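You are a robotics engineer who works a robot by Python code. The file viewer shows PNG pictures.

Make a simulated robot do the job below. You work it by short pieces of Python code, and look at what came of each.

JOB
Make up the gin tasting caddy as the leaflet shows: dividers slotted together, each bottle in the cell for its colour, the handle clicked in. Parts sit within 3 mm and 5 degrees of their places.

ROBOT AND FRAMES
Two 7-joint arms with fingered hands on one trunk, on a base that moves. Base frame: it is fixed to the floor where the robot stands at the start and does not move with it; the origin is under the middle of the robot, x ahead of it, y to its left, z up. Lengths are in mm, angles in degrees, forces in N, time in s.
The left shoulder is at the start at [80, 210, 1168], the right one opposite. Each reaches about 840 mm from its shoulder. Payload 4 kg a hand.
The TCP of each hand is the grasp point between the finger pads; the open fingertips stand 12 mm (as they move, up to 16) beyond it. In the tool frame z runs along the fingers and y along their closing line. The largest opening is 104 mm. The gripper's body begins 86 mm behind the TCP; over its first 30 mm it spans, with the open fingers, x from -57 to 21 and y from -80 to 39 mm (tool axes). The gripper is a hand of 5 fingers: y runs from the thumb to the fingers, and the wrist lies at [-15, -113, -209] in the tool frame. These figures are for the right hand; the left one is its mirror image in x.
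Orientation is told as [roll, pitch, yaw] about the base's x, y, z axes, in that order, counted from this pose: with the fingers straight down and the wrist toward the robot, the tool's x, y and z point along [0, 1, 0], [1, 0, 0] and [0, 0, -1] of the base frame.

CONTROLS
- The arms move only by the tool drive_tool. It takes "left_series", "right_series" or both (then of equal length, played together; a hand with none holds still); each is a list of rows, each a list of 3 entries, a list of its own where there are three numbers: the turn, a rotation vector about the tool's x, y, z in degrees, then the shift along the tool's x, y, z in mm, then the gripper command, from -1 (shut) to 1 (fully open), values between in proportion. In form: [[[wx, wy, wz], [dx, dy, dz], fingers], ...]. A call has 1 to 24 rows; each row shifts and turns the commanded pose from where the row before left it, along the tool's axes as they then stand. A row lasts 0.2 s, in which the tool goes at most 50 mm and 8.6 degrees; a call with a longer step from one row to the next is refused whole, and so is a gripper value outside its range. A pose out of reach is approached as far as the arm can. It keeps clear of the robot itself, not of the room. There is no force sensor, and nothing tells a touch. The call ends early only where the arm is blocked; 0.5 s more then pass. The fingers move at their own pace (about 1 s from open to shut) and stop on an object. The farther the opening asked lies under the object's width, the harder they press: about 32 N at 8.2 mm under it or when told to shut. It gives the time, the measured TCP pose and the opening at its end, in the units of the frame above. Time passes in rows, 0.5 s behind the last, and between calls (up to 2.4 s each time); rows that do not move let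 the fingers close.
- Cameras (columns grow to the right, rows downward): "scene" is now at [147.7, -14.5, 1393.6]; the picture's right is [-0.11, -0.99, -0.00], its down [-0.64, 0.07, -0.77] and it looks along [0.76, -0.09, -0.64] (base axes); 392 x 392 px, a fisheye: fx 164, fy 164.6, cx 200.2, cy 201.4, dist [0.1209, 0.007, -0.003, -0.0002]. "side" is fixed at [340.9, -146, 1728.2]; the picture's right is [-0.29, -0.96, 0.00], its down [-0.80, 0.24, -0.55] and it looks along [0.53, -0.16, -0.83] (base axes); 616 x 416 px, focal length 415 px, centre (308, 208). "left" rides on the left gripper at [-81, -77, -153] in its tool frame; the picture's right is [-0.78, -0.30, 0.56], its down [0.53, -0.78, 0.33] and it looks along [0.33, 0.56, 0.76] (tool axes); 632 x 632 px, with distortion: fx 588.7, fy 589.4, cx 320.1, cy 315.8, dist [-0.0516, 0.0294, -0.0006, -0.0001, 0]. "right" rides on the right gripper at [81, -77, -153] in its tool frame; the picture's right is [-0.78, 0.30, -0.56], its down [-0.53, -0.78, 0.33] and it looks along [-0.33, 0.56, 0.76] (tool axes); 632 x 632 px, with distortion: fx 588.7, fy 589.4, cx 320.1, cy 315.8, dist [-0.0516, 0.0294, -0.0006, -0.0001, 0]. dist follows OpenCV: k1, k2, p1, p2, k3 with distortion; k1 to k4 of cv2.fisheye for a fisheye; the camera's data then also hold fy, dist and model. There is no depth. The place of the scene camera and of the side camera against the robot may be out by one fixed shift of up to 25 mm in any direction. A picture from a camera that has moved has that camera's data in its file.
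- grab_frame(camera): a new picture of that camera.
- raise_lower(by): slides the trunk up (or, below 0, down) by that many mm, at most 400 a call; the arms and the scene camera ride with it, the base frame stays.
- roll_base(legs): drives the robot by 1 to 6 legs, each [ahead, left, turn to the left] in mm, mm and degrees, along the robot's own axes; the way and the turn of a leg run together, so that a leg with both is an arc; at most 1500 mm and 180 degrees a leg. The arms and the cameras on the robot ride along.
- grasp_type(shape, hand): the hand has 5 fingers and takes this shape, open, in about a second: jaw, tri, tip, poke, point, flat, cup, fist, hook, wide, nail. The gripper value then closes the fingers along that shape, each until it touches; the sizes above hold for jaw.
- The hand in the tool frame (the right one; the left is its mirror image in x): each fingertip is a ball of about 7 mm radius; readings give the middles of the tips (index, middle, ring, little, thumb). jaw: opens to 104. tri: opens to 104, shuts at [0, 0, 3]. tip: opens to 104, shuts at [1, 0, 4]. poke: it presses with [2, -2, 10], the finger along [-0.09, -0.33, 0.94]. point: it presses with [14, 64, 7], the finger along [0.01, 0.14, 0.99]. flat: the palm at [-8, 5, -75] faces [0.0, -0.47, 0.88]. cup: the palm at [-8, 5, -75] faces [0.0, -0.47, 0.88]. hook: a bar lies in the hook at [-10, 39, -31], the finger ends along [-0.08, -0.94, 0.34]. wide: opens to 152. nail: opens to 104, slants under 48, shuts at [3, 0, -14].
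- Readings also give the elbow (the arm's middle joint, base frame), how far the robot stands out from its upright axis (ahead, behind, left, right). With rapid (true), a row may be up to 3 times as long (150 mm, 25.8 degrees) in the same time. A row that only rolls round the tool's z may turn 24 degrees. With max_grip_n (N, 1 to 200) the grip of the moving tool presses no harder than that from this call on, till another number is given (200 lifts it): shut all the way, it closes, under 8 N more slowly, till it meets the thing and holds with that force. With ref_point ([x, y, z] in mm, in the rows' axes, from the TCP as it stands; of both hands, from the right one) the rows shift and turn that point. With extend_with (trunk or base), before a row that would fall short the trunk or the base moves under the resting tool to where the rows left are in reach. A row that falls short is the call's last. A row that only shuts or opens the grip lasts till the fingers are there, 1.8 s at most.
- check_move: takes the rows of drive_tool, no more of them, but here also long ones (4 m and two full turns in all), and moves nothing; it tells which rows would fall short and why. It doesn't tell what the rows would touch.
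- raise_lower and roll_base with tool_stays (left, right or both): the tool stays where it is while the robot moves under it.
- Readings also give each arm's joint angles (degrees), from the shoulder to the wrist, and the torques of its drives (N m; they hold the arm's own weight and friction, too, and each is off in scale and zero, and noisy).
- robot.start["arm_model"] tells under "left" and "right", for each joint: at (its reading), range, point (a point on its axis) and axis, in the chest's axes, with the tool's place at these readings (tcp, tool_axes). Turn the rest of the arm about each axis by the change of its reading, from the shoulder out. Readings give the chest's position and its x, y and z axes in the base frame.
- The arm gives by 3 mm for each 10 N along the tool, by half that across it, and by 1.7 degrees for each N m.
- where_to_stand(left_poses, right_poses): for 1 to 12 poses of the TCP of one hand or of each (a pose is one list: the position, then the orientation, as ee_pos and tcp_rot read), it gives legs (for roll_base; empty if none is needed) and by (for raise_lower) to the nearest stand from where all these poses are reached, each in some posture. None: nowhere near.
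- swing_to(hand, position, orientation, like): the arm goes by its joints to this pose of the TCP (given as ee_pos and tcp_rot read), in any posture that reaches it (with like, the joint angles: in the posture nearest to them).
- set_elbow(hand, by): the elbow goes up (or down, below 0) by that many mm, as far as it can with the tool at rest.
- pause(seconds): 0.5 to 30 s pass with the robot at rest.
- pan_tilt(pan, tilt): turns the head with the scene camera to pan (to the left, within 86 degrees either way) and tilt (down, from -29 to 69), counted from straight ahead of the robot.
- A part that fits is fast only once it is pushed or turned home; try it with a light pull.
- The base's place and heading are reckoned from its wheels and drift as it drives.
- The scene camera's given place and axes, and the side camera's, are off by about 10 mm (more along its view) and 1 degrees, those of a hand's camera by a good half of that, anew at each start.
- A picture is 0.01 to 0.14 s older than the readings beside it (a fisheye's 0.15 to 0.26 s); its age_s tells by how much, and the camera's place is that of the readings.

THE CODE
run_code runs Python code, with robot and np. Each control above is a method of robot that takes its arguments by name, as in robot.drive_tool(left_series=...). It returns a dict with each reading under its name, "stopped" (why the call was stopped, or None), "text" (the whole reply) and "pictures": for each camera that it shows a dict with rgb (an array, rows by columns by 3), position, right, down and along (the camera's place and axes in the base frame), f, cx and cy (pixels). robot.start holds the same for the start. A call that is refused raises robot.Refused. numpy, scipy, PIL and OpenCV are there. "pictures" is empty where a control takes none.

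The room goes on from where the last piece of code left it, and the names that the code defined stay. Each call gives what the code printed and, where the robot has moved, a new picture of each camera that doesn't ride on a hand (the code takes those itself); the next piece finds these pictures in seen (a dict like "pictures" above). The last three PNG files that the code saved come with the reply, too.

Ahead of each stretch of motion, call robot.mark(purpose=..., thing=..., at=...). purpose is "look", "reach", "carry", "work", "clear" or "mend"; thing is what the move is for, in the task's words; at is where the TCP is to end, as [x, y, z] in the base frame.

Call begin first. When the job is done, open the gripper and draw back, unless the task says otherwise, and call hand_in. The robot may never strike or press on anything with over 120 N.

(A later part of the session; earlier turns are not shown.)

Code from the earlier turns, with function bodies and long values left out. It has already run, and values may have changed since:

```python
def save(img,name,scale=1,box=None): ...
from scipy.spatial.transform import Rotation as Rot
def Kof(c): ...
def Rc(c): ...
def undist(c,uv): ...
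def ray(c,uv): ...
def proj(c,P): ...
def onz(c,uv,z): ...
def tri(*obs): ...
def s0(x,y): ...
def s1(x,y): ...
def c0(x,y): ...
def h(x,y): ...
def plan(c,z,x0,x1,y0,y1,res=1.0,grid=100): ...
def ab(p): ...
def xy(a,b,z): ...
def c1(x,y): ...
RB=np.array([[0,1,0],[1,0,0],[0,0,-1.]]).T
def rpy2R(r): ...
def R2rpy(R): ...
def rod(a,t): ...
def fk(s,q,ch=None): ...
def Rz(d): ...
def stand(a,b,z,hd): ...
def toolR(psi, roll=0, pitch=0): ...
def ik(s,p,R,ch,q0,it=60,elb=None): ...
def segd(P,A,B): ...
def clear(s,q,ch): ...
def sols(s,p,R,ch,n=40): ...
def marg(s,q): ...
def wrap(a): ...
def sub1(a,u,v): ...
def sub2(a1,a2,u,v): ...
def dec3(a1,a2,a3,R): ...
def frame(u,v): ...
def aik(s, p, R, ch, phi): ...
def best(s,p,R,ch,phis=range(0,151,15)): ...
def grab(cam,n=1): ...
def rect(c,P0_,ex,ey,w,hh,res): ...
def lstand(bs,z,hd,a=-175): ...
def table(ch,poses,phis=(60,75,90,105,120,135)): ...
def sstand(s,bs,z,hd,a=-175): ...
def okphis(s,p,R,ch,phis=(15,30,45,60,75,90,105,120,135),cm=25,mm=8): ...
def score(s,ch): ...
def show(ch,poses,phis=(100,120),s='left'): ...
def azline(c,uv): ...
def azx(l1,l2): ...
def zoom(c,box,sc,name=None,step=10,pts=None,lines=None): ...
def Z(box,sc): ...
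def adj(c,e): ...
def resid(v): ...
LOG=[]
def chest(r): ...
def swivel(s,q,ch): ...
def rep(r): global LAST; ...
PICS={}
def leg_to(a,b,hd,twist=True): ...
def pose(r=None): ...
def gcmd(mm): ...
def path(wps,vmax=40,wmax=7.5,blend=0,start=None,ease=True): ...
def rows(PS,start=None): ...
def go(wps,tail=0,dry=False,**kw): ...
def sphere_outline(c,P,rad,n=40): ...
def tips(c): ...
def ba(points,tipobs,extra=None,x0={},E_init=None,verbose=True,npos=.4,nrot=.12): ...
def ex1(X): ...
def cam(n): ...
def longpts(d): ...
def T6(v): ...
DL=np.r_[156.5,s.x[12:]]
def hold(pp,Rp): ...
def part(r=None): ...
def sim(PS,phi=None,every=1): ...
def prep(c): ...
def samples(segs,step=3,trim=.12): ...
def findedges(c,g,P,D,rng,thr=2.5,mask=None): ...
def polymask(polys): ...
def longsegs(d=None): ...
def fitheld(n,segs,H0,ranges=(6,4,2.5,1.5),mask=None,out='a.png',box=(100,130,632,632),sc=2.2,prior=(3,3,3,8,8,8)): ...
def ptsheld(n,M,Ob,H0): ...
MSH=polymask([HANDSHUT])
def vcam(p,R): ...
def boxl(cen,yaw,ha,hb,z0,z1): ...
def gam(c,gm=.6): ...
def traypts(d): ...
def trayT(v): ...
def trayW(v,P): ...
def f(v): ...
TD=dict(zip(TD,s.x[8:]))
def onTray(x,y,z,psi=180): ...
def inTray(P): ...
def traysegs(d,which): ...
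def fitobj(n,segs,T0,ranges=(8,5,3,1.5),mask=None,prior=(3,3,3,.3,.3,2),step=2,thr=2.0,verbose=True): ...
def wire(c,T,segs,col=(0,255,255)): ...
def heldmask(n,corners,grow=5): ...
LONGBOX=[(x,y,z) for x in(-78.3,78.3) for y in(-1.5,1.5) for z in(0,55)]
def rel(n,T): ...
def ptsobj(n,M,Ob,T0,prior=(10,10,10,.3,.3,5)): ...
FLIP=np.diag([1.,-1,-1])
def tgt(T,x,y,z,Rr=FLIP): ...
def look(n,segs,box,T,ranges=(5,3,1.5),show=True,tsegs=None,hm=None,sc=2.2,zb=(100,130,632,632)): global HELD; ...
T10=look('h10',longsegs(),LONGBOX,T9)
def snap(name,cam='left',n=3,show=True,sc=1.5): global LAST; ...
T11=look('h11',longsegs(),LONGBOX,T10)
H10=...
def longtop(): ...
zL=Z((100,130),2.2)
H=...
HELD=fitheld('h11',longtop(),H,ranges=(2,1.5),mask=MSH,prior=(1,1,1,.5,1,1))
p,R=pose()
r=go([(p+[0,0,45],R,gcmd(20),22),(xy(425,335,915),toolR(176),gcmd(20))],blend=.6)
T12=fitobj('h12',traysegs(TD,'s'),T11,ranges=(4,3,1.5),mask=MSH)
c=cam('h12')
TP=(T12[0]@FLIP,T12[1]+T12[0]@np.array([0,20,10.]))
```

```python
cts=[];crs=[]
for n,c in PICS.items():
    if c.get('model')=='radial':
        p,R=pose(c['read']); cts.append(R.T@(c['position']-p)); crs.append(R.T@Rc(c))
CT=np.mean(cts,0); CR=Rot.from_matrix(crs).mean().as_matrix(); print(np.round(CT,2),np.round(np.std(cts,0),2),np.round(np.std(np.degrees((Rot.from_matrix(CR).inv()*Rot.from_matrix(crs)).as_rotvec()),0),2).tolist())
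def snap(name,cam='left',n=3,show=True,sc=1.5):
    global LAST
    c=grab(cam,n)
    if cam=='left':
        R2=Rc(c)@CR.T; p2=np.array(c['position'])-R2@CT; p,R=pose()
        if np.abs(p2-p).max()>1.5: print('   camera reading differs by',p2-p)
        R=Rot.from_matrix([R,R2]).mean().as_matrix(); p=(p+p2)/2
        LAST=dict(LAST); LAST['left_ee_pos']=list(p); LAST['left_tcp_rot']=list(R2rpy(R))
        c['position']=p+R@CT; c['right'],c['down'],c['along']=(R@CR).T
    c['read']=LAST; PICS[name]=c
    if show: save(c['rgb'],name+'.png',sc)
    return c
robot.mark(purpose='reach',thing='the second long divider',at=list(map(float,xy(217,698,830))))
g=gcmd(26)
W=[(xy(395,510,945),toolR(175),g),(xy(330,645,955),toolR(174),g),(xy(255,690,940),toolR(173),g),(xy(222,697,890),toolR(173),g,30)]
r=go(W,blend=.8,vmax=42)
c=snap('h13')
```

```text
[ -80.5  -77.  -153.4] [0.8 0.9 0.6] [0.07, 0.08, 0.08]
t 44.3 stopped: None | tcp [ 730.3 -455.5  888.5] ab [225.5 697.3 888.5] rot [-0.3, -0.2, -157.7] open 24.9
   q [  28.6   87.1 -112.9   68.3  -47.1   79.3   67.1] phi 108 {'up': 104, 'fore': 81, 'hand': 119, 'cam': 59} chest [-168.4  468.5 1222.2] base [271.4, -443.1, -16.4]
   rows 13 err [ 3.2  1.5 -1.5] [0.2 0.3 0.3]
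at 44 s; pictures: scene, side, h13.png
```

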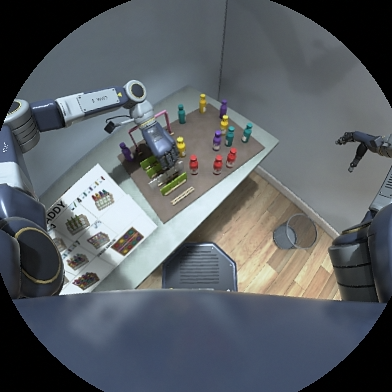

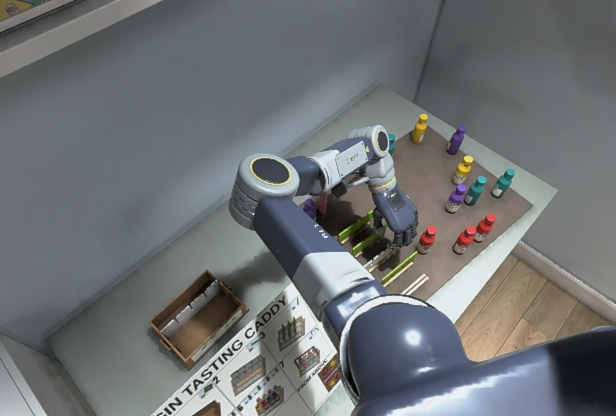

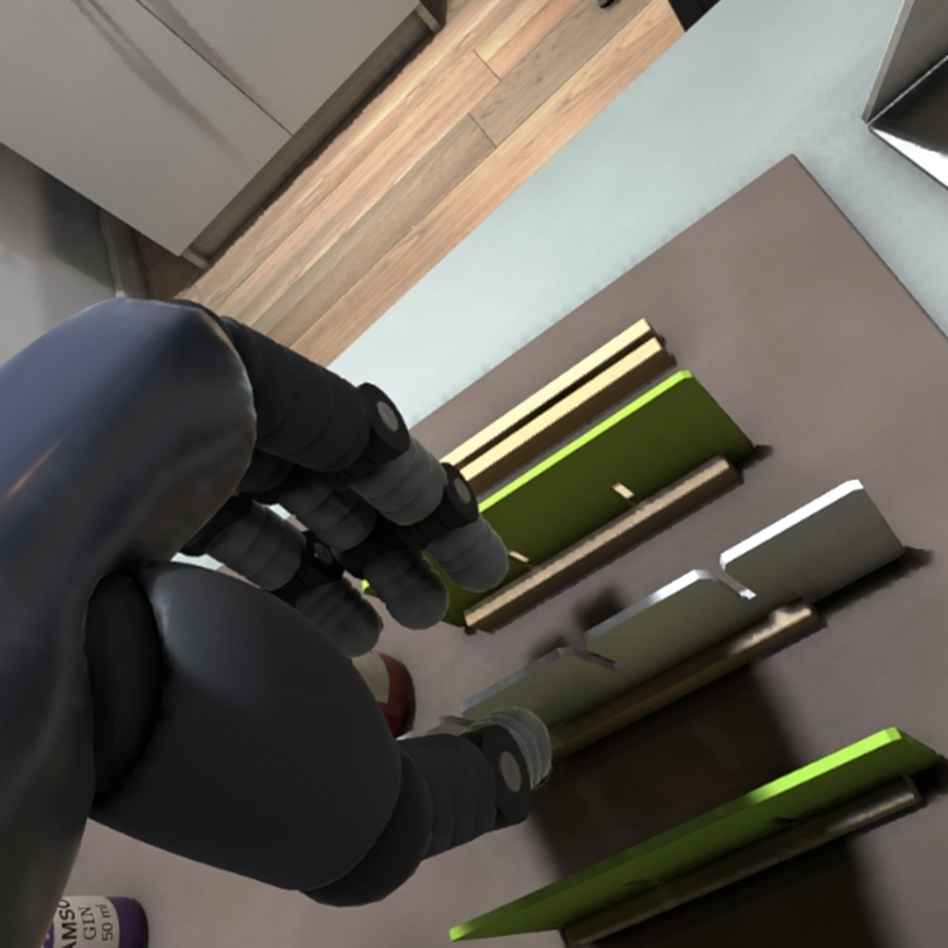

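```python
M=longpts(DL)
T=ptsobj('h13',M,dict(fTL=h(850,481),TL2=h(862,484),BL1=h(903,549),fm1=h(720,557),fm2=h(699,570),d1=h(757,596),c1=h(624,665)),(toolR(173),xy(218,690,843)),prior=(10,10,1,.5,.5,5))
MOPEN=polymask([[(0,232),(70,192),(150,202),(250,250),(275,280),(310,300),(345,370),(340,400),(300,430),(260,450),(270,480),(320,465),(375,470),(375,530),(290,580),(240,615),(40,580),(30,632),(0,632)]])
TL2=fitobj('h13',longsegs()[:1]+longsegs()[3:],T,ranges=(3,2,1.5),mask=MOPEN,prior=(2,2,1,.5,.3,2)); print(ab(TL2[1]),R2rpy(TL2[0])-[0,0,29-360])
c=cam('h13'); zoom(gam(PICS['h13'],.7),(230,200,632,632),2.8,'a.png',lines=wire(c,TL2,longsegs()))
zoom(gam(PICS['h13'],.7),(380,230,530,360),7,'b.png')
```

```text
pts d [ 3.9  0.8 -0.2 -0.3  0.2 -0.2] res [-2.  -0.3  0.8  2.9  0.4  0.3  1.  -2.1 -3.5  0.  -0.8 -0.7  2.6  0.7]
fit d [-0.19, -0.15, -1.01, 0.09, -0.06, 0.32] n 162 med 0.09
[216.9 693.6 844.2] [  0.2  -0.2 172.9]
at 44 s; pictures: a.png, b.png
```

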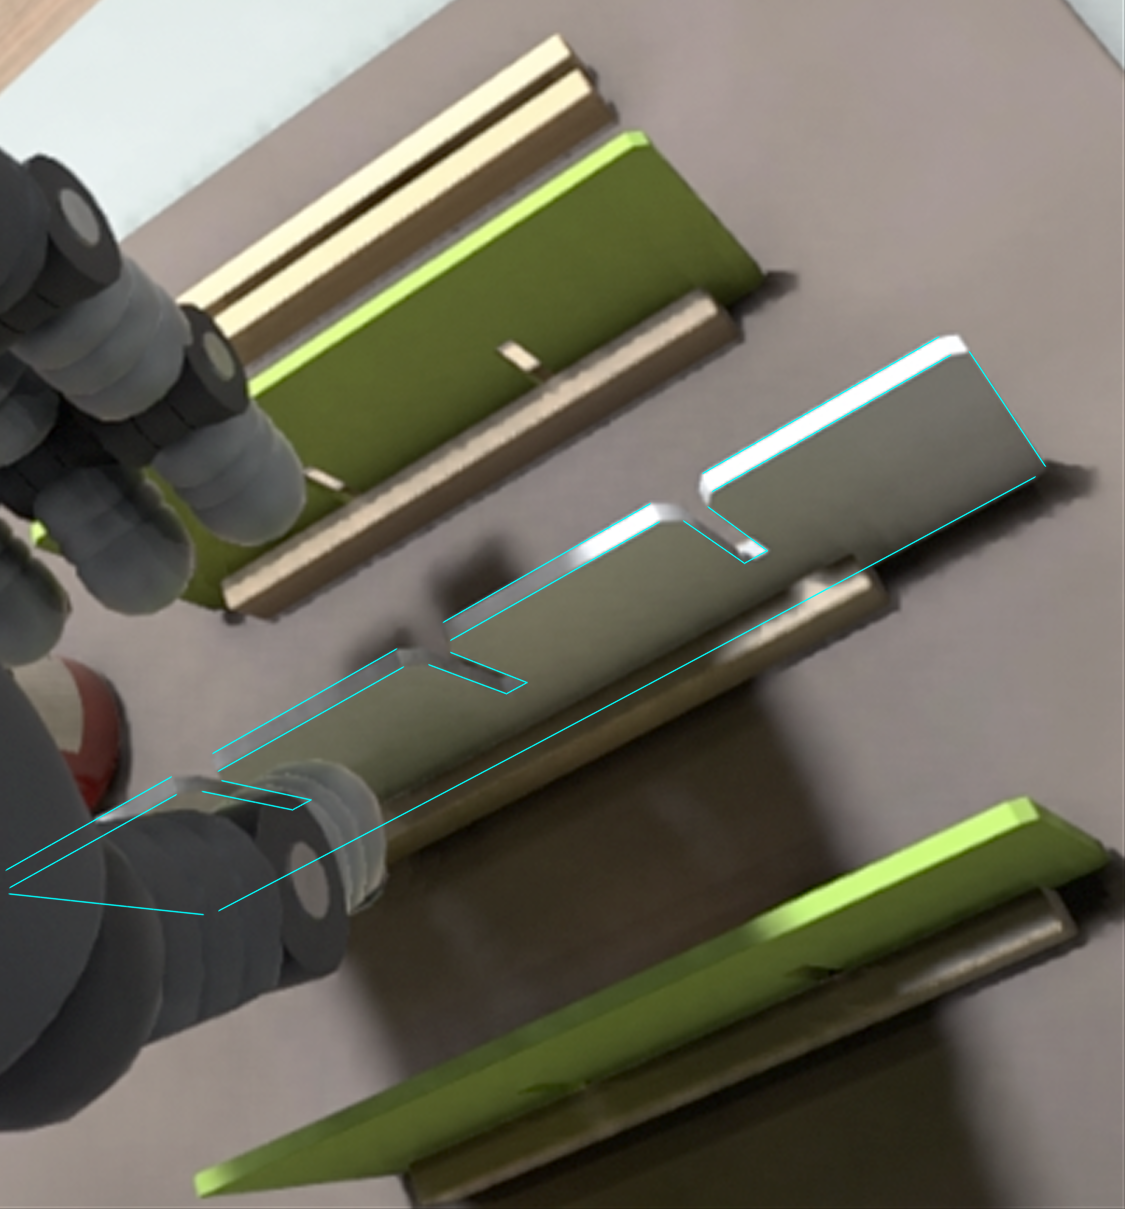

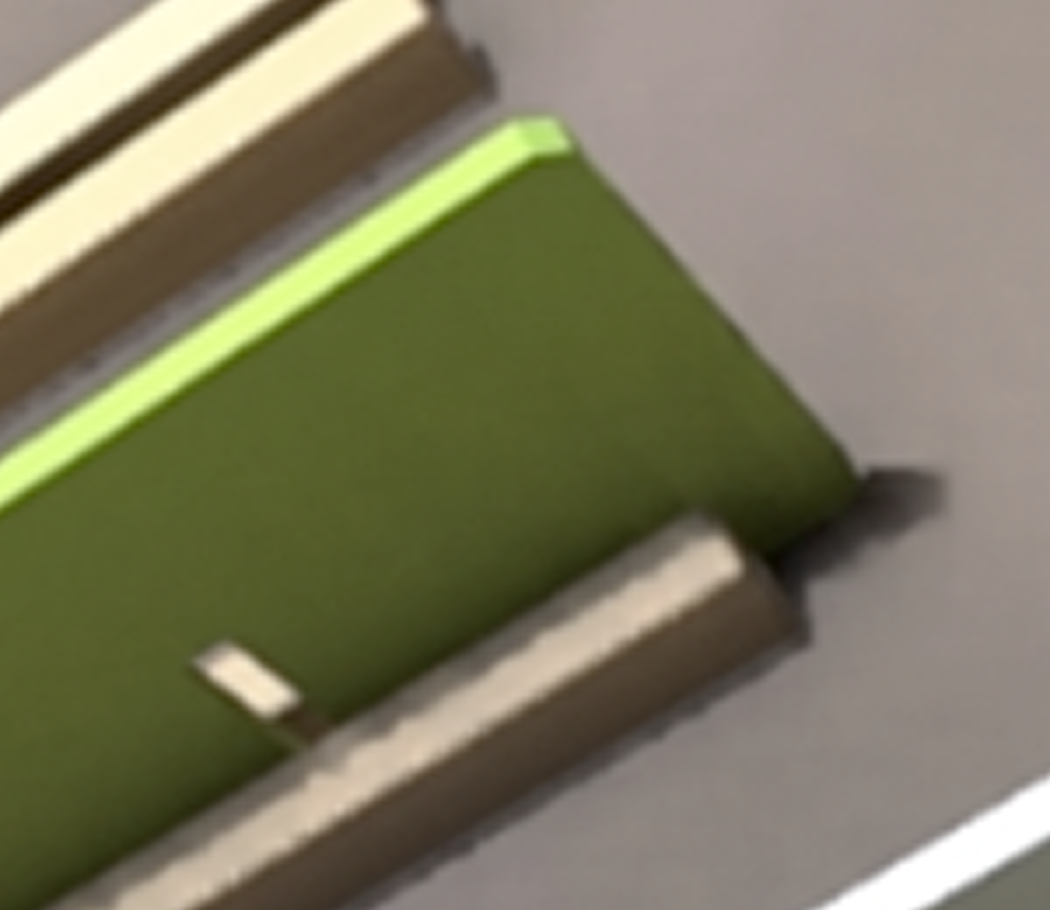

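```python
Rg=toolR(172.9); G=TL2[1]+Rg@np.array([9,0.5,14.])
r=go([(G+[0,0,30],Rg,gcmd(26),25),(G,Rg,gcmd(18),18)],ease=False,tail=1)
r=robot.drive_tool(left_series=[[[0,0,0],[0,0,0],-0.99]],max_grip_n=12); rep(r); print(r['left_fingertips'])
c=snap('h14')
p,R=pose(); H0=(R.T@TL2[0],R.T@(TL2[1]-p)); print(H0[1])
HELD=fitheld('h14',longsegs()[:1]+longsegs()[3:],H0,ranges=(6,4,2,1.5),mask=MSH)
```

```text
t 45.5 stopped: None | tcp [ 722.8 -464.4  830.6] ab [214.7 701.4 830.6] rot [-0.2, 0.1, -158.3] open 19.2
   q [  25.3   80.2 -115.8   63.7  -50.1   74.8   64.3] phi 107 {'up': 75, 'fore': 45, 'hand': 127, 'cam': 72} chest [-168.4  468.5 1222.2] base [271.4, -443.1, -16.4]
   rows 4 err [-1.   0.6  0.4] [ 0.2 -0.  -0.2]
t 47.0 stopped: None | tcp [ 723.  -464.6  831. ] ab [214.7 701.7 831. ] rot [0.1, 0.1, -158.5] open 0.0
   q [  25.3   80.3 -115.8   63.8  -50.1   74.8   64.1] phi 107 {'up': 76, 'fore': 46, 'hand': 127, 'cam': 73} chest [-168.4  468.5 1222.2] base [271.4, -443.1, -16.4]
[[-5.1, 3.2, 4.3], [11.0, 5.1, 4.0], [27.8, 4.2, 0.8], [42.9, 4.1, -12.2], [0.1, -7.9, 3.5]]
[ -8.2  -1.  -13.8]
held: t [ -9.   -2.1 -14.1] yaw,pitch,roll [-0.6 -1.  -0.4] n 103 med 0.07 sd [0.05, 0.16, 0.28, 0.32, 0.1, 0.08]
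at 47 s; pictures: scene, side, h14.png, a.png
```

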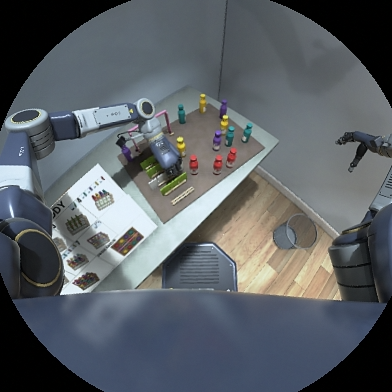

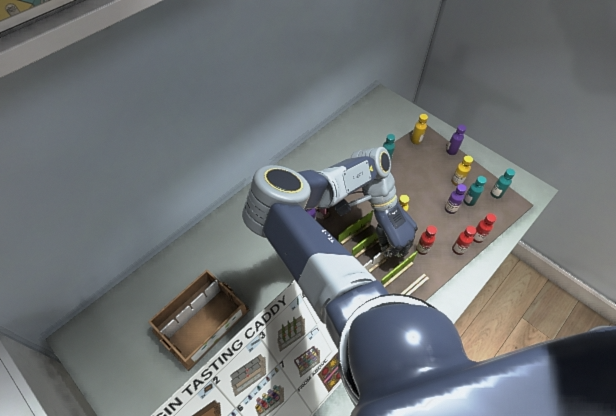

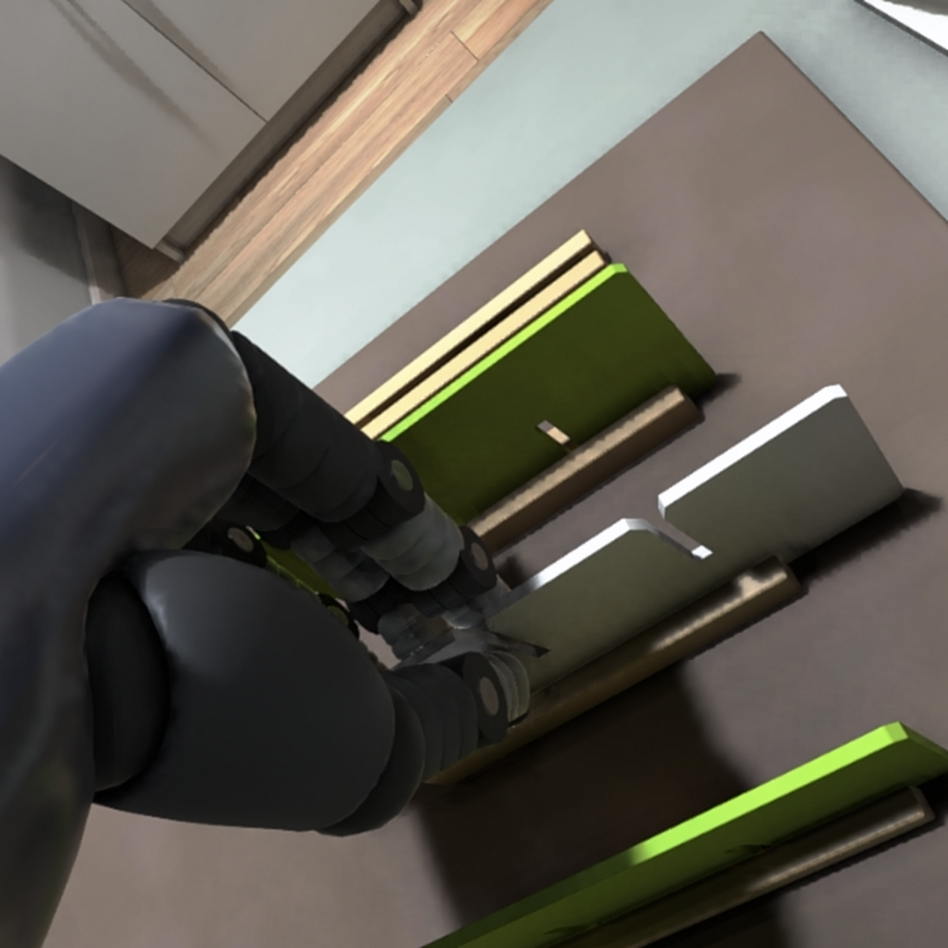

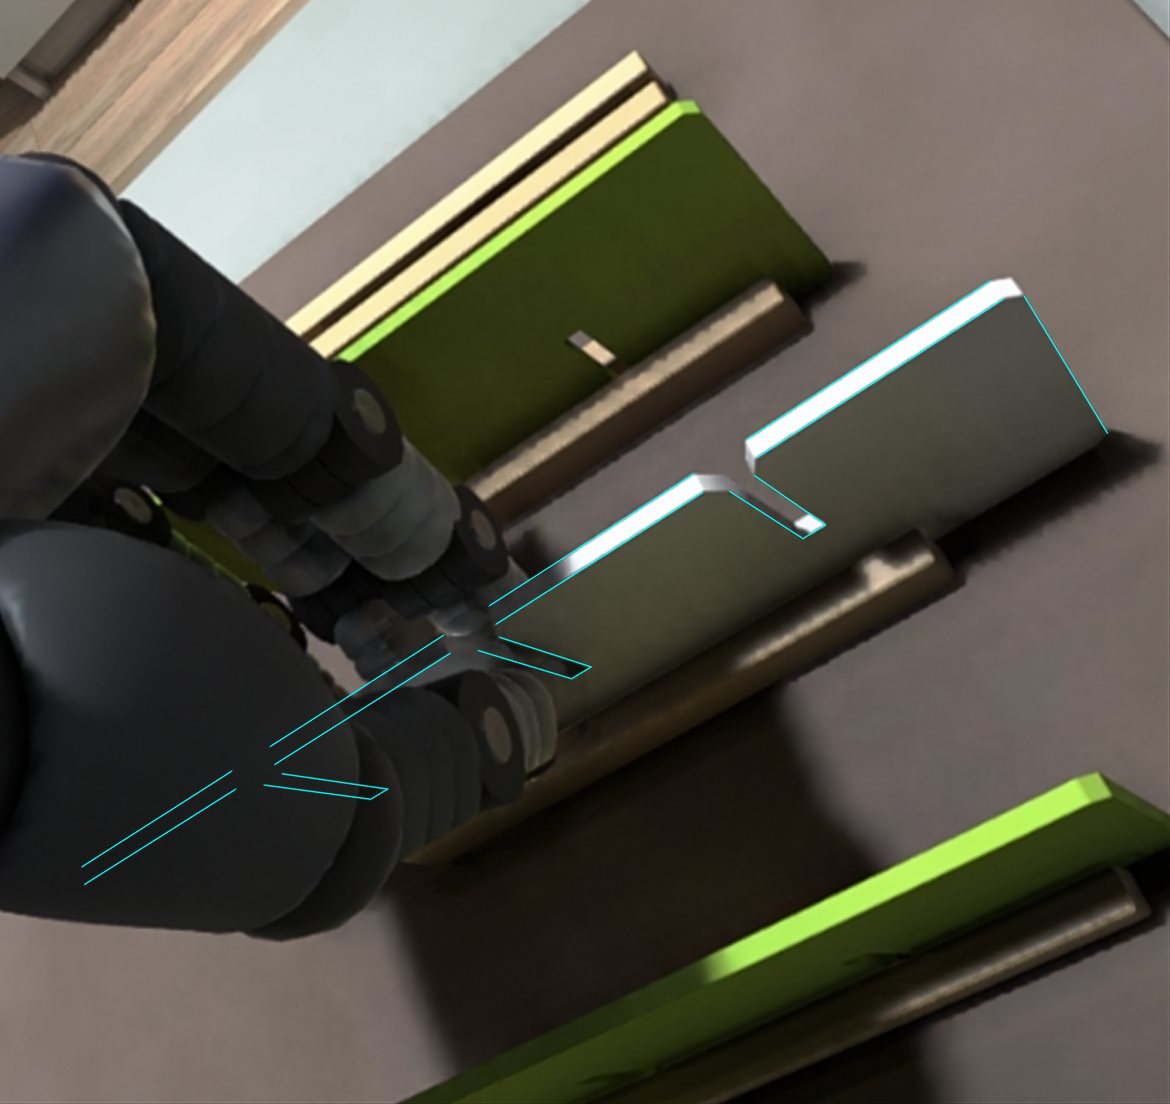

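```python
robot.mark(purpose='carry',thing='the second long divider',at=list(map(float,xy(400,297,832))))
g=-0.99; p,R=pose()
r=go([(p+[0,0,22],R,g,9),(p+[0,0,75],R,g,28),(xy(265,684,950),toolR(170),g,32)],blend=.5)
print(r['left_fingertips'])
c=snap('h15')
```

```text
t 49.1 stopped: None | tcp [ 758.9 -424.   950.1] ab [265.8 683.6 950.1] rot [0.1, 0.2, -160.6] open 0.0
   q [  31.6   93.7 -109.2   66.2  -44.6   89.3   63.3] phi 108 {'up': 129, 'fore': 128, 'hand': 107, 'cam': 92} chest [-168.3  468.4 1222.2] base [271.4, -443.1, -16.4]
   rows 8 err [0.5 0.8 0.1] [-0.  -0.2  0.4]
[[-7.5, 5.8, 5.2], [11.0, 5.1, 4.0], [27.8, 3.3, -0.7], [41.7, 1.9, -12.5], [0.1, -7.9, 3.5]]
at 49 s; pictures: scene, side, h15.png
```

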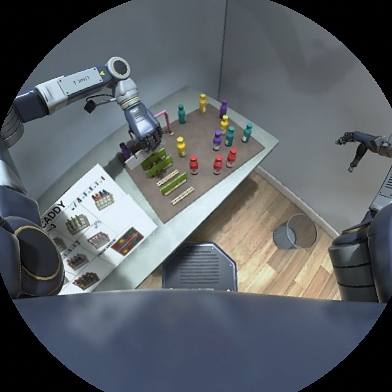

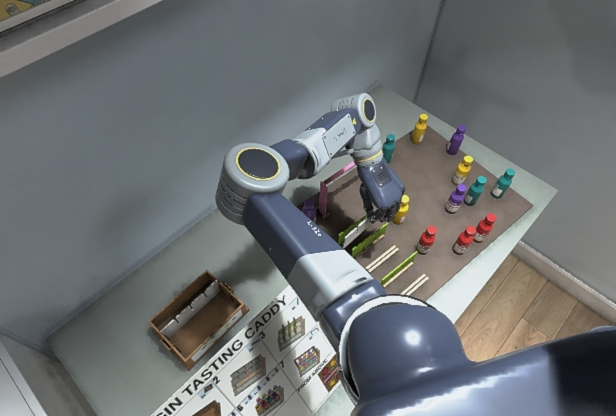

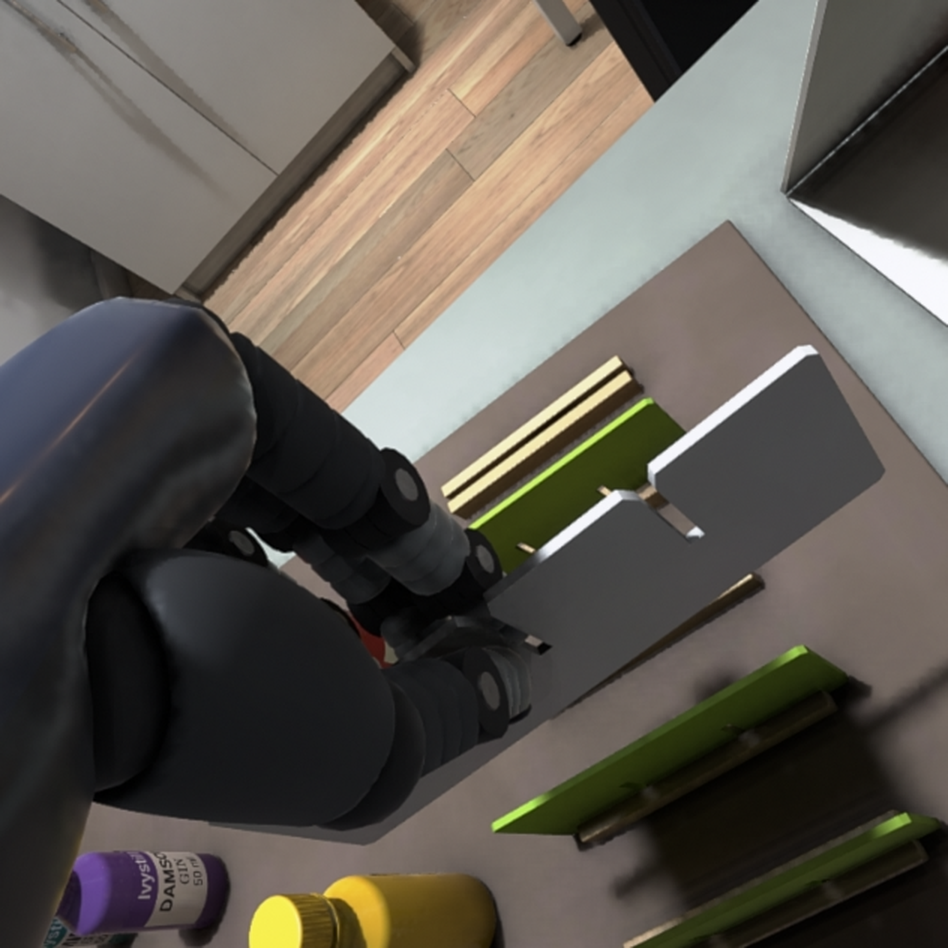

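```python
H=ptsheld('h15',longpts(DL),dict(TL2=h(818,351),BL1=h(886,470),d1=h(705,533),fm1=h(648,463),c1=h(552,648),BR1=h(366,845)),HELD)
HELD=fitheld('h15',longsegs(),H,ranges=(3,2,1.5),mask=MSH,out=None)
TT=T12
W=[hold(xy(345,615,968),toolR(180))+(g,),hold(xy(392,500,945),toolR(181))+(g,),tgt(TT,45,-20,55+25)+(g,),tgt(TT,0,-20,55+12)+(g,22)]
PS=path(W,blend=.8,vmax=38); sim(PS,115,3)
r=go(W,blend=.8,vmax=38,tail=1)
T16=look('h16',longsegs(),LONGBOX,TT,ranges=(8,5,3,1.5)); print(rel('h16',T16)([(-78.3,0,55),(78.3,0,55),(-78.3,0,0),(78.3,0,0)]))
```

```text
held: t [ -9.8   0.8 -13.6] yaw,pitch,roll [-7.   3.6  1.4] n 161 med 0.1 sd [0.05, 0.11, 0.2, 0.06, 0.08, 0.05]
0 [280.6 672.5 950.8] [  31.   96. -115.   64.  -39.   89.   58.] m 26 dq 6 {'up': 140, 'fore': 138, 'hand': 101, 'cam': 101}
3 [354.8 597.3 948.8] [  40.   94. -116.   55.  -41.  100.   47.] m 15 dq 4 {'up': 131, 'fore': 154, 'hand': 88, 'cam': 161}
6 [390.6 496.8 929.3] [  53.   92. -117.   56.  -48.  102.   37.] m 13 dq 4 {'up': 125, 'fore': 148, 'hand': 106, 'cam': 192}
9 [399.1 389.5 911.9] [  67.   91. -118.   59.  -56.  103.   28.] m 12 dq 4 {'up': 121, 'fore': 132, 'hand': 120, 'cam': 198}
12 [400.9 308.9 894.3] [  76.   89. -119.   57.  -62.  105.   18.] m 10 dq 3 {'up': 113, 'fore': 113, 'hand': 128, 'cam': 200}
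13 [400.5 298.8 891.4] [  77.   88. -119.   57.  -63.  105.   17.] m 10 dq 1 {'up': 111, 'fore': 110, 'hand': 128, 'cam': 200}
t 53.0 stopped: None | tcp [689.9 -27.3 892.5] ab [397.8 303.2 892.5] rot [-1.0, -4.2, -156.0] open 0.0
   q [  76.    90.  -122.6   58.4  -60.   102.3   17. ] phi 119 {'up': 123, 'fore': 120, 'hand': 125, 'cam': 197} chest [-166.8  465.9 1225.9] base [271.4, -443.1, -16.4]
   rows 15 err [-0.3 -5.2  1.1] [ 0.1  0.3 -0.1]
held: t [ -9.1   2.5 -10.9] yaw,pitch,roll [-7.3  4.4  1.3] n 144 med 0.22 sd [0.07, 0.18, 0.31, 0.08, 0.13, 0.08]
fit d [0.86, -0.0, 0.26, 0.01, 0.03, -0.12] n 59 med 0.27
tray [421.3 289.5 838.3] [-0.3 -0.1  1.9]
[[-75.1 -24.7  11.3]
 [ 81.5 -24.   10.4]
 [-74.8 -25.4  66.3]
 [ 81.8 -24.6  65.4]]
at 53 s; pictures: scene, side, a.png
```

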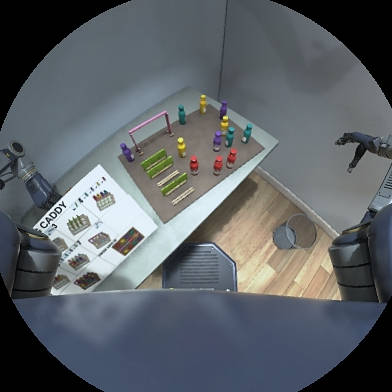

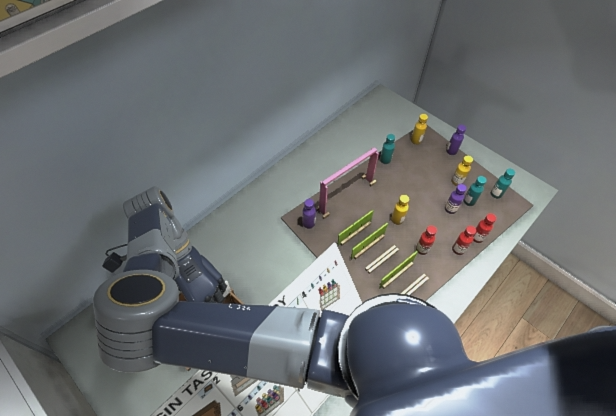

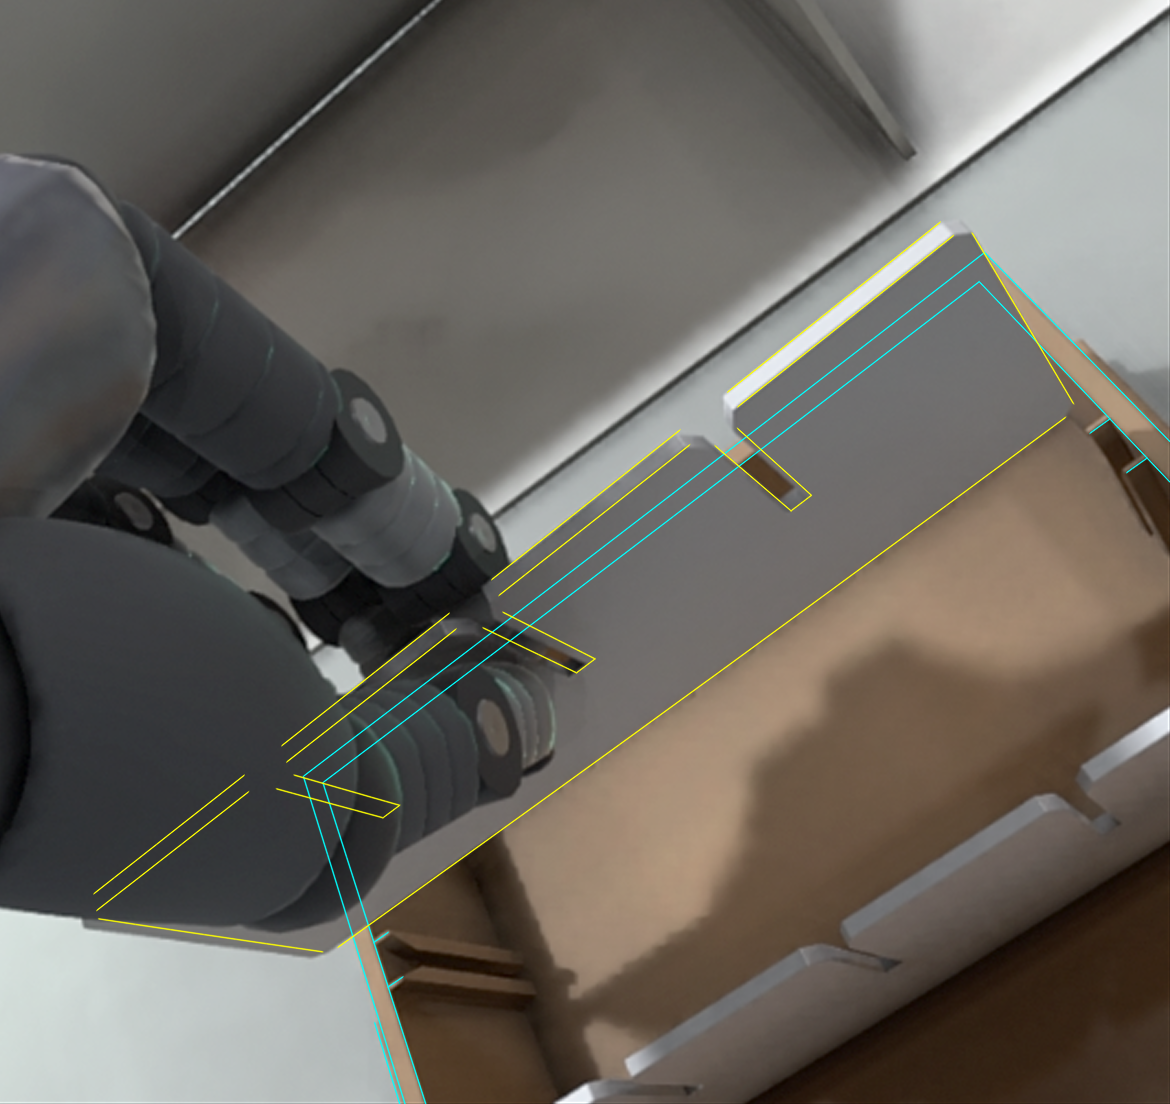

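```python
zL=Z((100,130),2.2)
H=ptsheld('h16',longpts(DL),dict(fTL=zL(940,222),TL2=zL(971,230),BL1=zL(1074,404),fm1=zL(723,395),fm2=zL(677,433),TR2=zL(85,926),BR1=zL(318,957)),HELD)
HANDSHUT2=[(0,232),(70,192),(150,202),(170,225),(255,285),(292,305),(292,330),(338,352),(338,385),(362,410),(362,470),(340,498),(285,532),(235,557),(130,547),(60,543),(30,632),(0,632)]
MSH=polymask([HANDSHUT2])
HELD=fitheld('h16',longsegs(),H,ranges=(2,1.5),mask=MSH,out=None)
def inplace(y,segs): return [((a[0],y-a[1],10-a[2]),(b[0],y-b[1],10-b[2])) for a,b in segs]
TS1=traysegs(TD,'gs')+inplace(20,longsegs()[3:11])
T16=fitobj('h16',TS1,T16,ranges=(3,2,1.5),mask=MSH|heldmask('h16',LONGBOX)); c=cam('h16'); p,R=part()
print(ab(T16[1])); print(rel('h16',T16)([(-78.3,0,55),(78.3,0,55),(-78.3,0,0),(78.3,0,0)]))
zoom(gam(PICS['h16'],.7),(100,130,632,632),2.2,'a.png',lines=wire(c,T16,TS1)+wire(c,(R,p),longsegs(),(255,255,0)))
```

```text
held: t [ -9.    0.8 -13.6] yaw,pitch,roll [-7.3  3.8  1.2] n 190 med 0.23 sd [0.04, 0.07, 0.13, 0.06, 0.08, 0.05]
fit d [-0.09, 0.12, 0.04, 0.02, 0.02, 0.21] n 141 med 0.35
[421.4 289.4 838.3]
[[-74.8 -23.3  14. ]
 [ 81.8 -23.2  12.9]
 [-74.5 -23.3  69. ]
 [ 82.1 -23.3  67.9]]
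at 53 s; pictures: a.png
```

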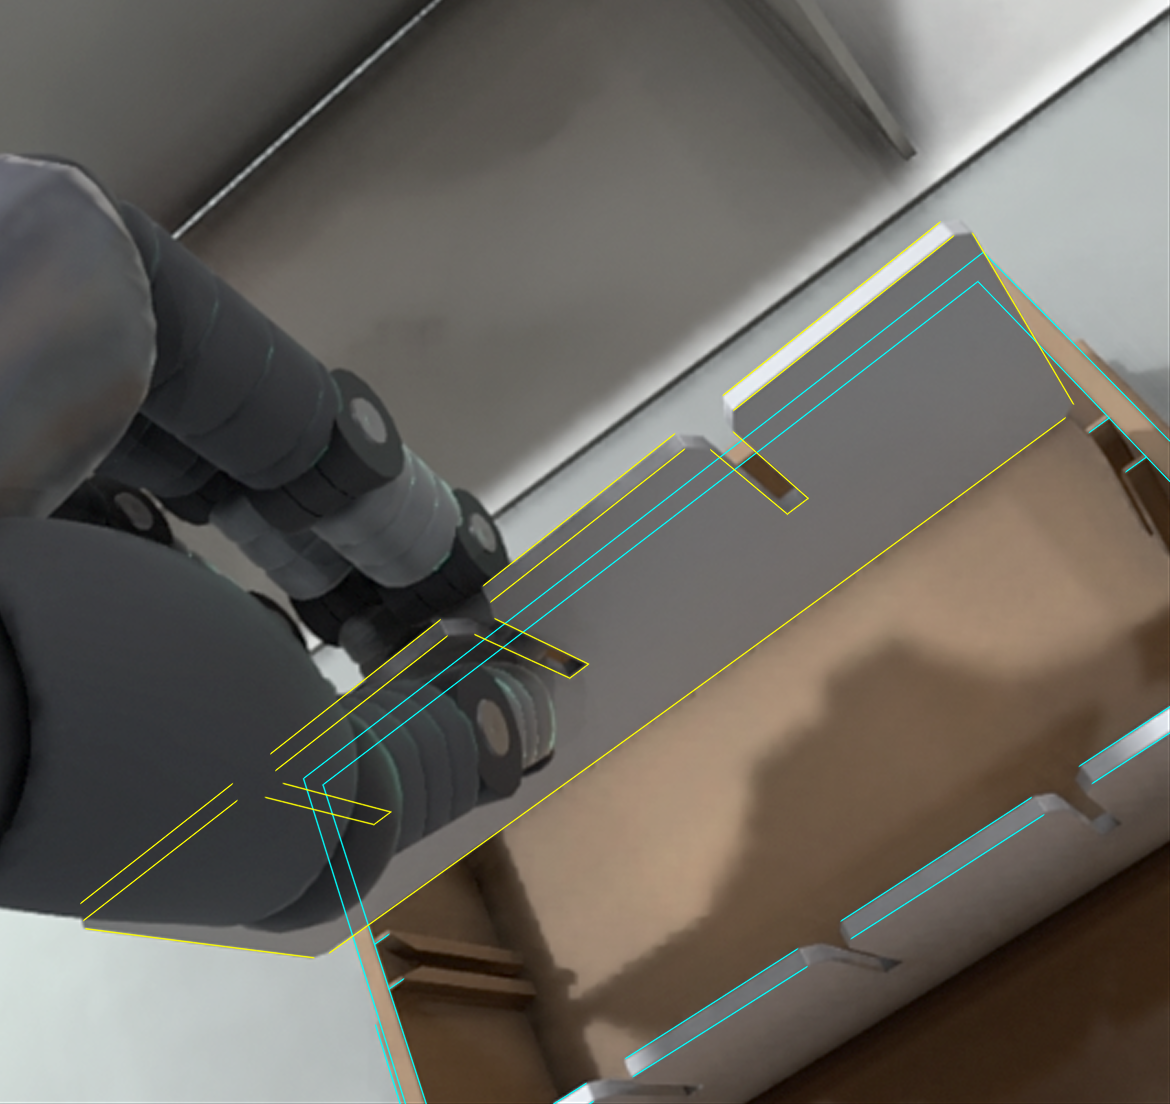

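```python
r=go([tgt(T16,0,-20,55+3)+(g,6)],ease=False,tail=1)
T17=look('h17',longsegs(),LONGBOX,T16,ranges=(2.5,1.5),tsegs=TS1); print(rel('h17',T17)([(-78.3,0,55),(78.3,0,55),(-78.3,0,0),(78.3,0,0)]))
```

```text
t 54.0 stopped: None | tcp [690.1 -19.4 882.5] ab [401.8 296.4 882.5] rot [-0.3, -4.2, -156.1] open 0.0
   q [  75.7   88.4 -123.1   55.6  -60.6  102.    14.7] phi 119 {'up': 116, 'fore': 113, 'hand': 133, 'cam': 202} chest [-166.8  465.9 1225.9] base [271.4, -443.1, -16.4]
   rows 3 err [-0.2  2.7 -0.1] [-0.3 -0.1  0. ]
held: t [ -9.    0.8 -13.7] yaw,pitch,roll [-7.3  3.8  1.2] n 195 med 0.14 sd [0.04, 0.06, 0.11, 0.05, 0.07, 0.04]
fit d [-1.02, 0.14, -0.11, 0.03, -0.02, 0.02] n 144 med 0.34
tray [421.5 288.4 838.2] [-0.2 -0.1  2.1]
[[-79.5 -19.    2.5]
 [ 77.1 -19.    3.3]
 [-79.8 -18.9  57.5]
 [ 76.8 -18.8  58.3]]
at 54 s; pictures: scene, side, a.png
```

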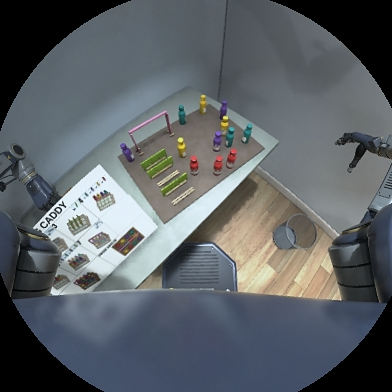

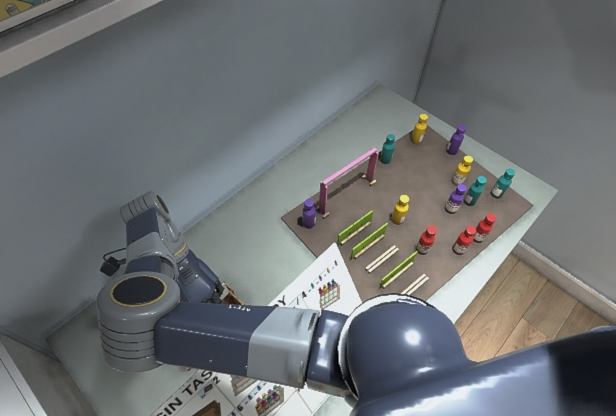

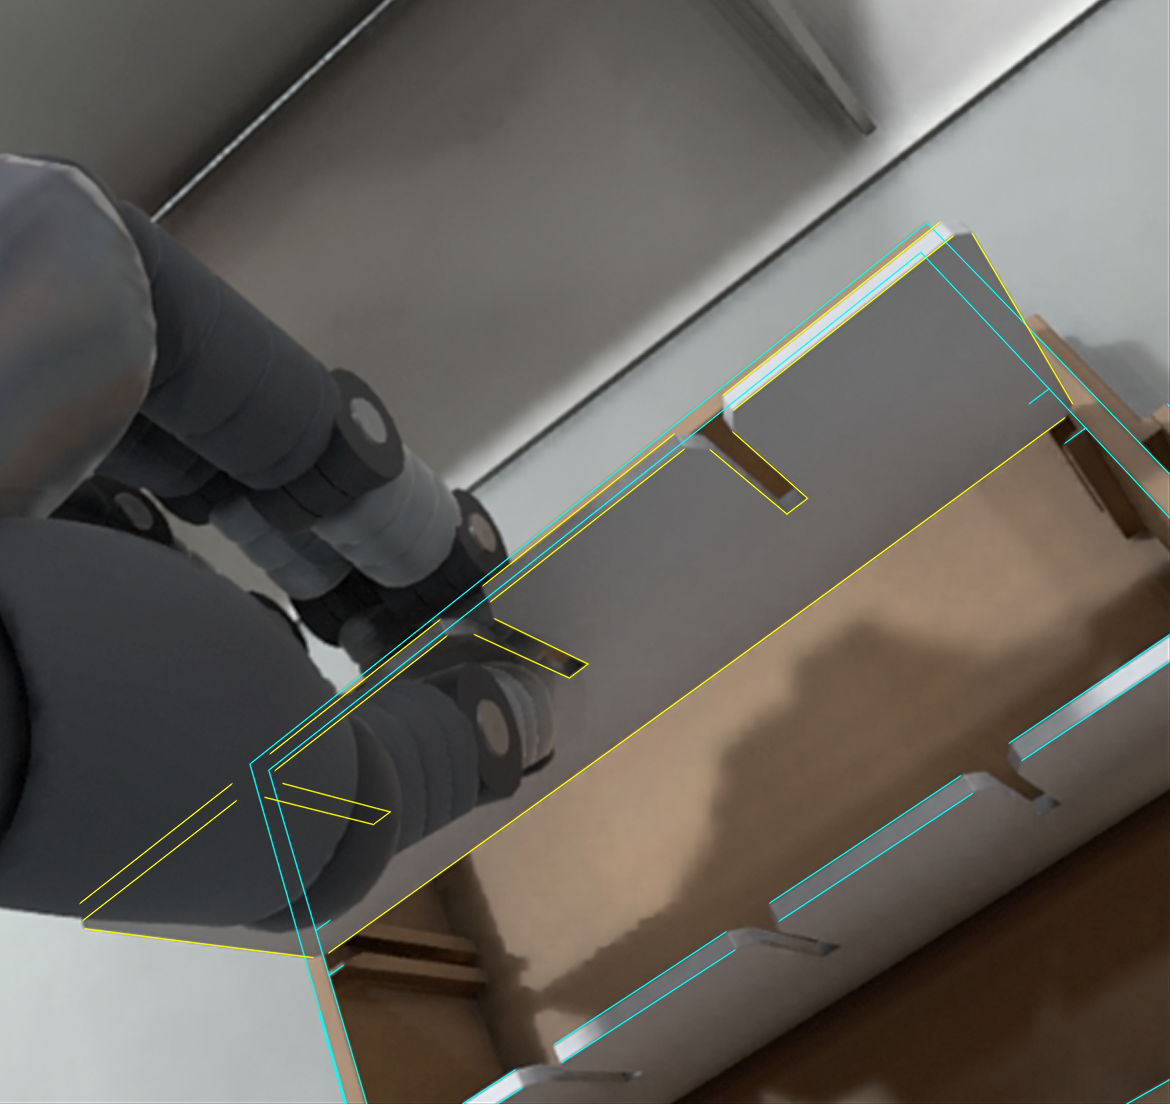

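```python
r=go([tgt(T17,-.2,-19.8,55+1)+(g,2),tgt(T17,0,-20,55-10)+(g,5.5),tgt(T17,0,-20,55-45-2)+(g,8)],ease=False,tail=1)
T18=look('h18',longtop(),LONGBOX,T17,ranges=(3,2,1.5),tsegs=TS1); print(rel('h18',T18)([(-78.3,0,55),(78.3,0,55),(-78.3,0,0),(78.3,0,0)])); print(LAST['left_joint torques'])
```

```text
t 55.9 stopped: None | tcp [690.9 -22.  844.2] ab [401.2 299.  844.2] rot [-1.0, -3.9, -156.1] open 0.0
   q [  73.4   83.4 -124.7   50.9  -62.7   99.2   13.4] phi 119 {'up': 93, 'fore': 91, 'hand': 150, 'cam': 206} chest [-170.4  467.7 1225.2] base [271.4, -443.1, -16.4]
   rows 9 err [ 1.1 -0.6 11.7] [ 0.5  0.  -0.1]
held: t [-10.4  -1.2 -13.3] yaw,pitch,roll [-2.9 19.  -8.2] n 8 med 0.11 sd [0.09, 0.28, 1.6, 4.04, 1.38, 0.25]
fit d [-0.09, -0.05, 0.46, 0.31, 0.03, 0.28] n 193 med 0.15
tray [421.4 288.3 838.7] [ 0.1 -0.1  2.4]
[[-85.2   1.  -20.6]
 [ 69.2  -6.  -45.7]
 [-77.3 -13.8  31.8]
 [ 77.1 -20.9   6.6]]
[-0.7, 4.43, 0.83, -0.03, 0.31, -2.81, -0.11]
at 56 s; pictures: scene, side, a.png
```

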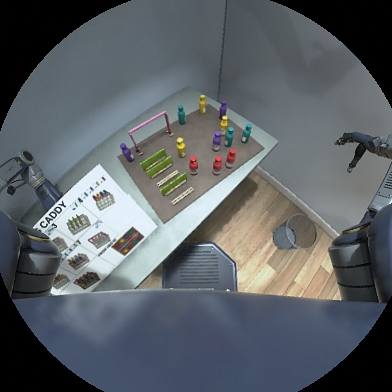

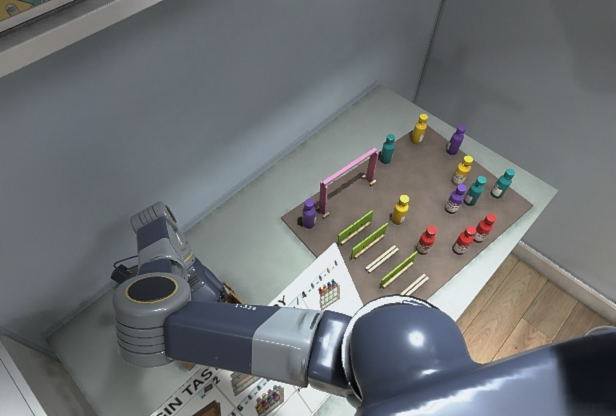

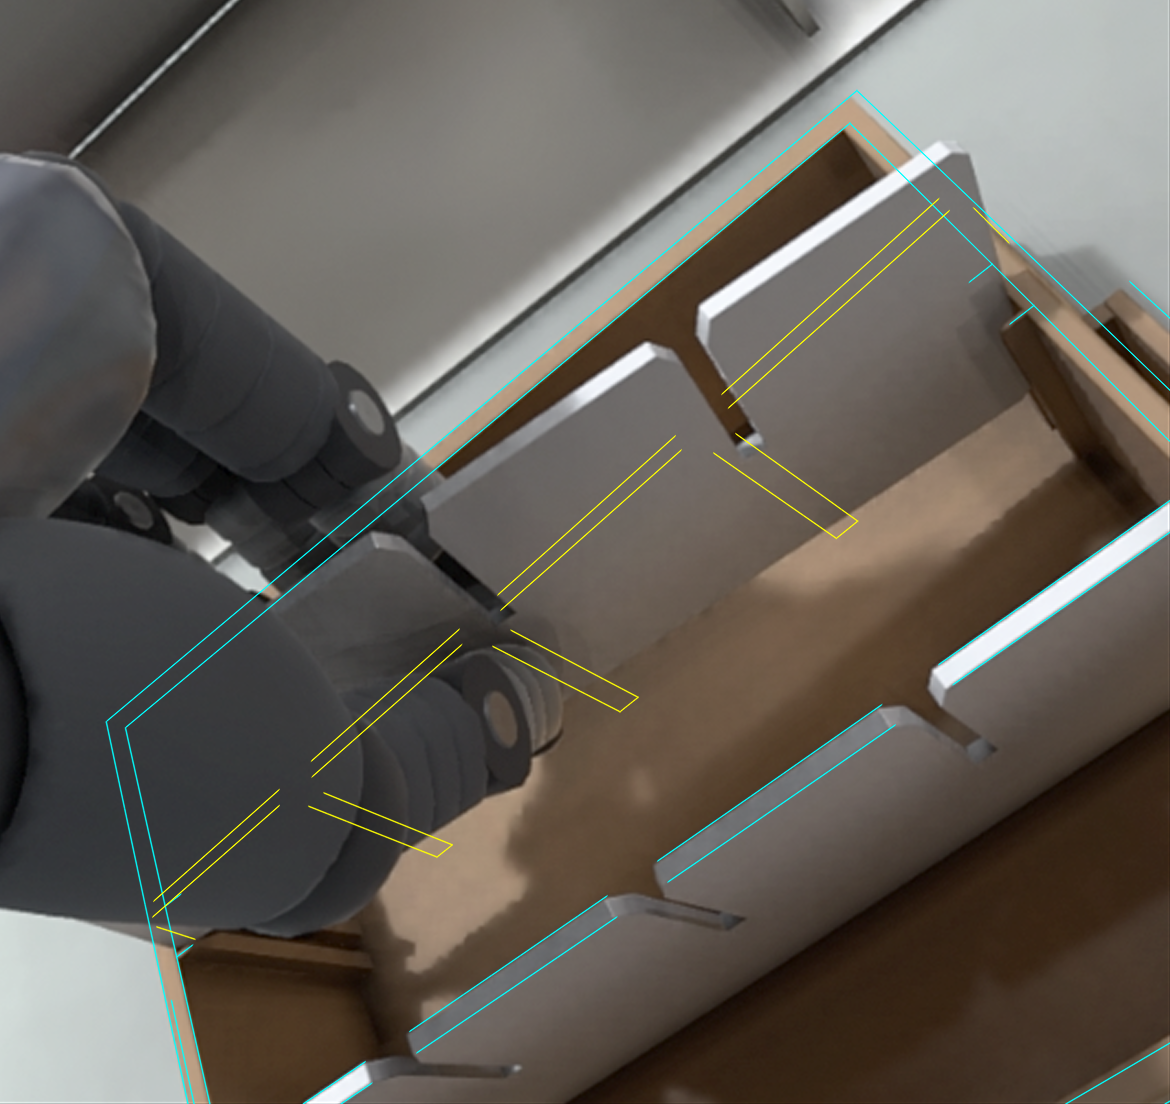

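```python
H17=fitheld('h17',longsegs(),(Rot.from_euler('ZXY',[-7.3,3.8,1.2],degrees=True).as_matrix(),np.array([-9,.8,-13.7])),ranges=(2,1.5),mask=MSH,out=None)
H=ptsheld('h18',longpts(DL),dict(fTL=zL(940,141),TL2=zL(967,153),fm1=zL(697,305),fm2=zL(645,342),d1=zL(764,441),c1=zL(515,613),fc2=zL(371,533),fc1=zL(420,499)),H17)
HELD=fitheld('h18',longsegs()[2:],H,ranges=(2.5,1.5),mask=MSH,out=None)
T18=ptsobj('h18',traypts(TD),dict(oFL=zL(850,98),iFL=zL(844,128),gLF2=zL(1003,333),sLF=zL(1118,290),gRF2=zL(195,946)),T17,prior=(3,3,1,.3,.3,1))
T18=fitobj('h18',TS1,T18,ranges=(3,2,1.5),mask=MSH|heldmask('h18',LONGBOX)); c=cam('h18'); p,R=part()
print(ab(T18[1])); print(rel('h18',T18)([(-78.3,0,55),(78.3,0,55),(-78.3,0,0),(78.3,0,0)])); print(LAST['left_fingertips'])
zoom(gam(PICS['h18'],.7),(100,130,632,632),2.2,'a.png',lines=wire(c,T18,TS1)+wire(c,(R,p),longsegs(),(255,255,0)))
zoom(gam(PICS['h18'],.6),(130,520,290,600),7,'b.png')
```

```text
held: t [ -9.    0.8 -13.7] yaw,pitch,roll [-7.3  3.8  1.2] n 195 med 0.14 sd [0.04, 0.06, 0.11, 0.05, 0.07, 0.04]
held: t [-14.7   6.1 -31.7] yaw,pitch,roll [-8.6  5.5 10.4] n 114 med 0.09 sd [0.34, 0.92, 1.36, 0.38, 0.28, 0.2]
pts d [ 1.1 -0.6 -1.3 -0.1  0.1  0.3] res [ 0.3  0.  -0.2  1.2 -0.6 -0.5  1.1 -0.3 -0.5  0. ]
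fit d [-0.15, -0.07, 0.42, -0.13, -0.13, 0.05] n 237 med 0.16
[420.9 289.4 837.3]
[[-75.1 -20.9 -26.7]
 [ 79.7 -19.5  -3.3]
 [-83.3 -23.2  27.6]
 [ 71.5 -21.8  51.1]]
[[-5.5, 6.5, 4.3], [10.9, 4.1, 3.0], [27.8, 3.3, -0.7], [41.7, 1.9, -12.5], [-1.9, -6.3, 2.4]]
at 56 s; pictures: a.png, b.png
```

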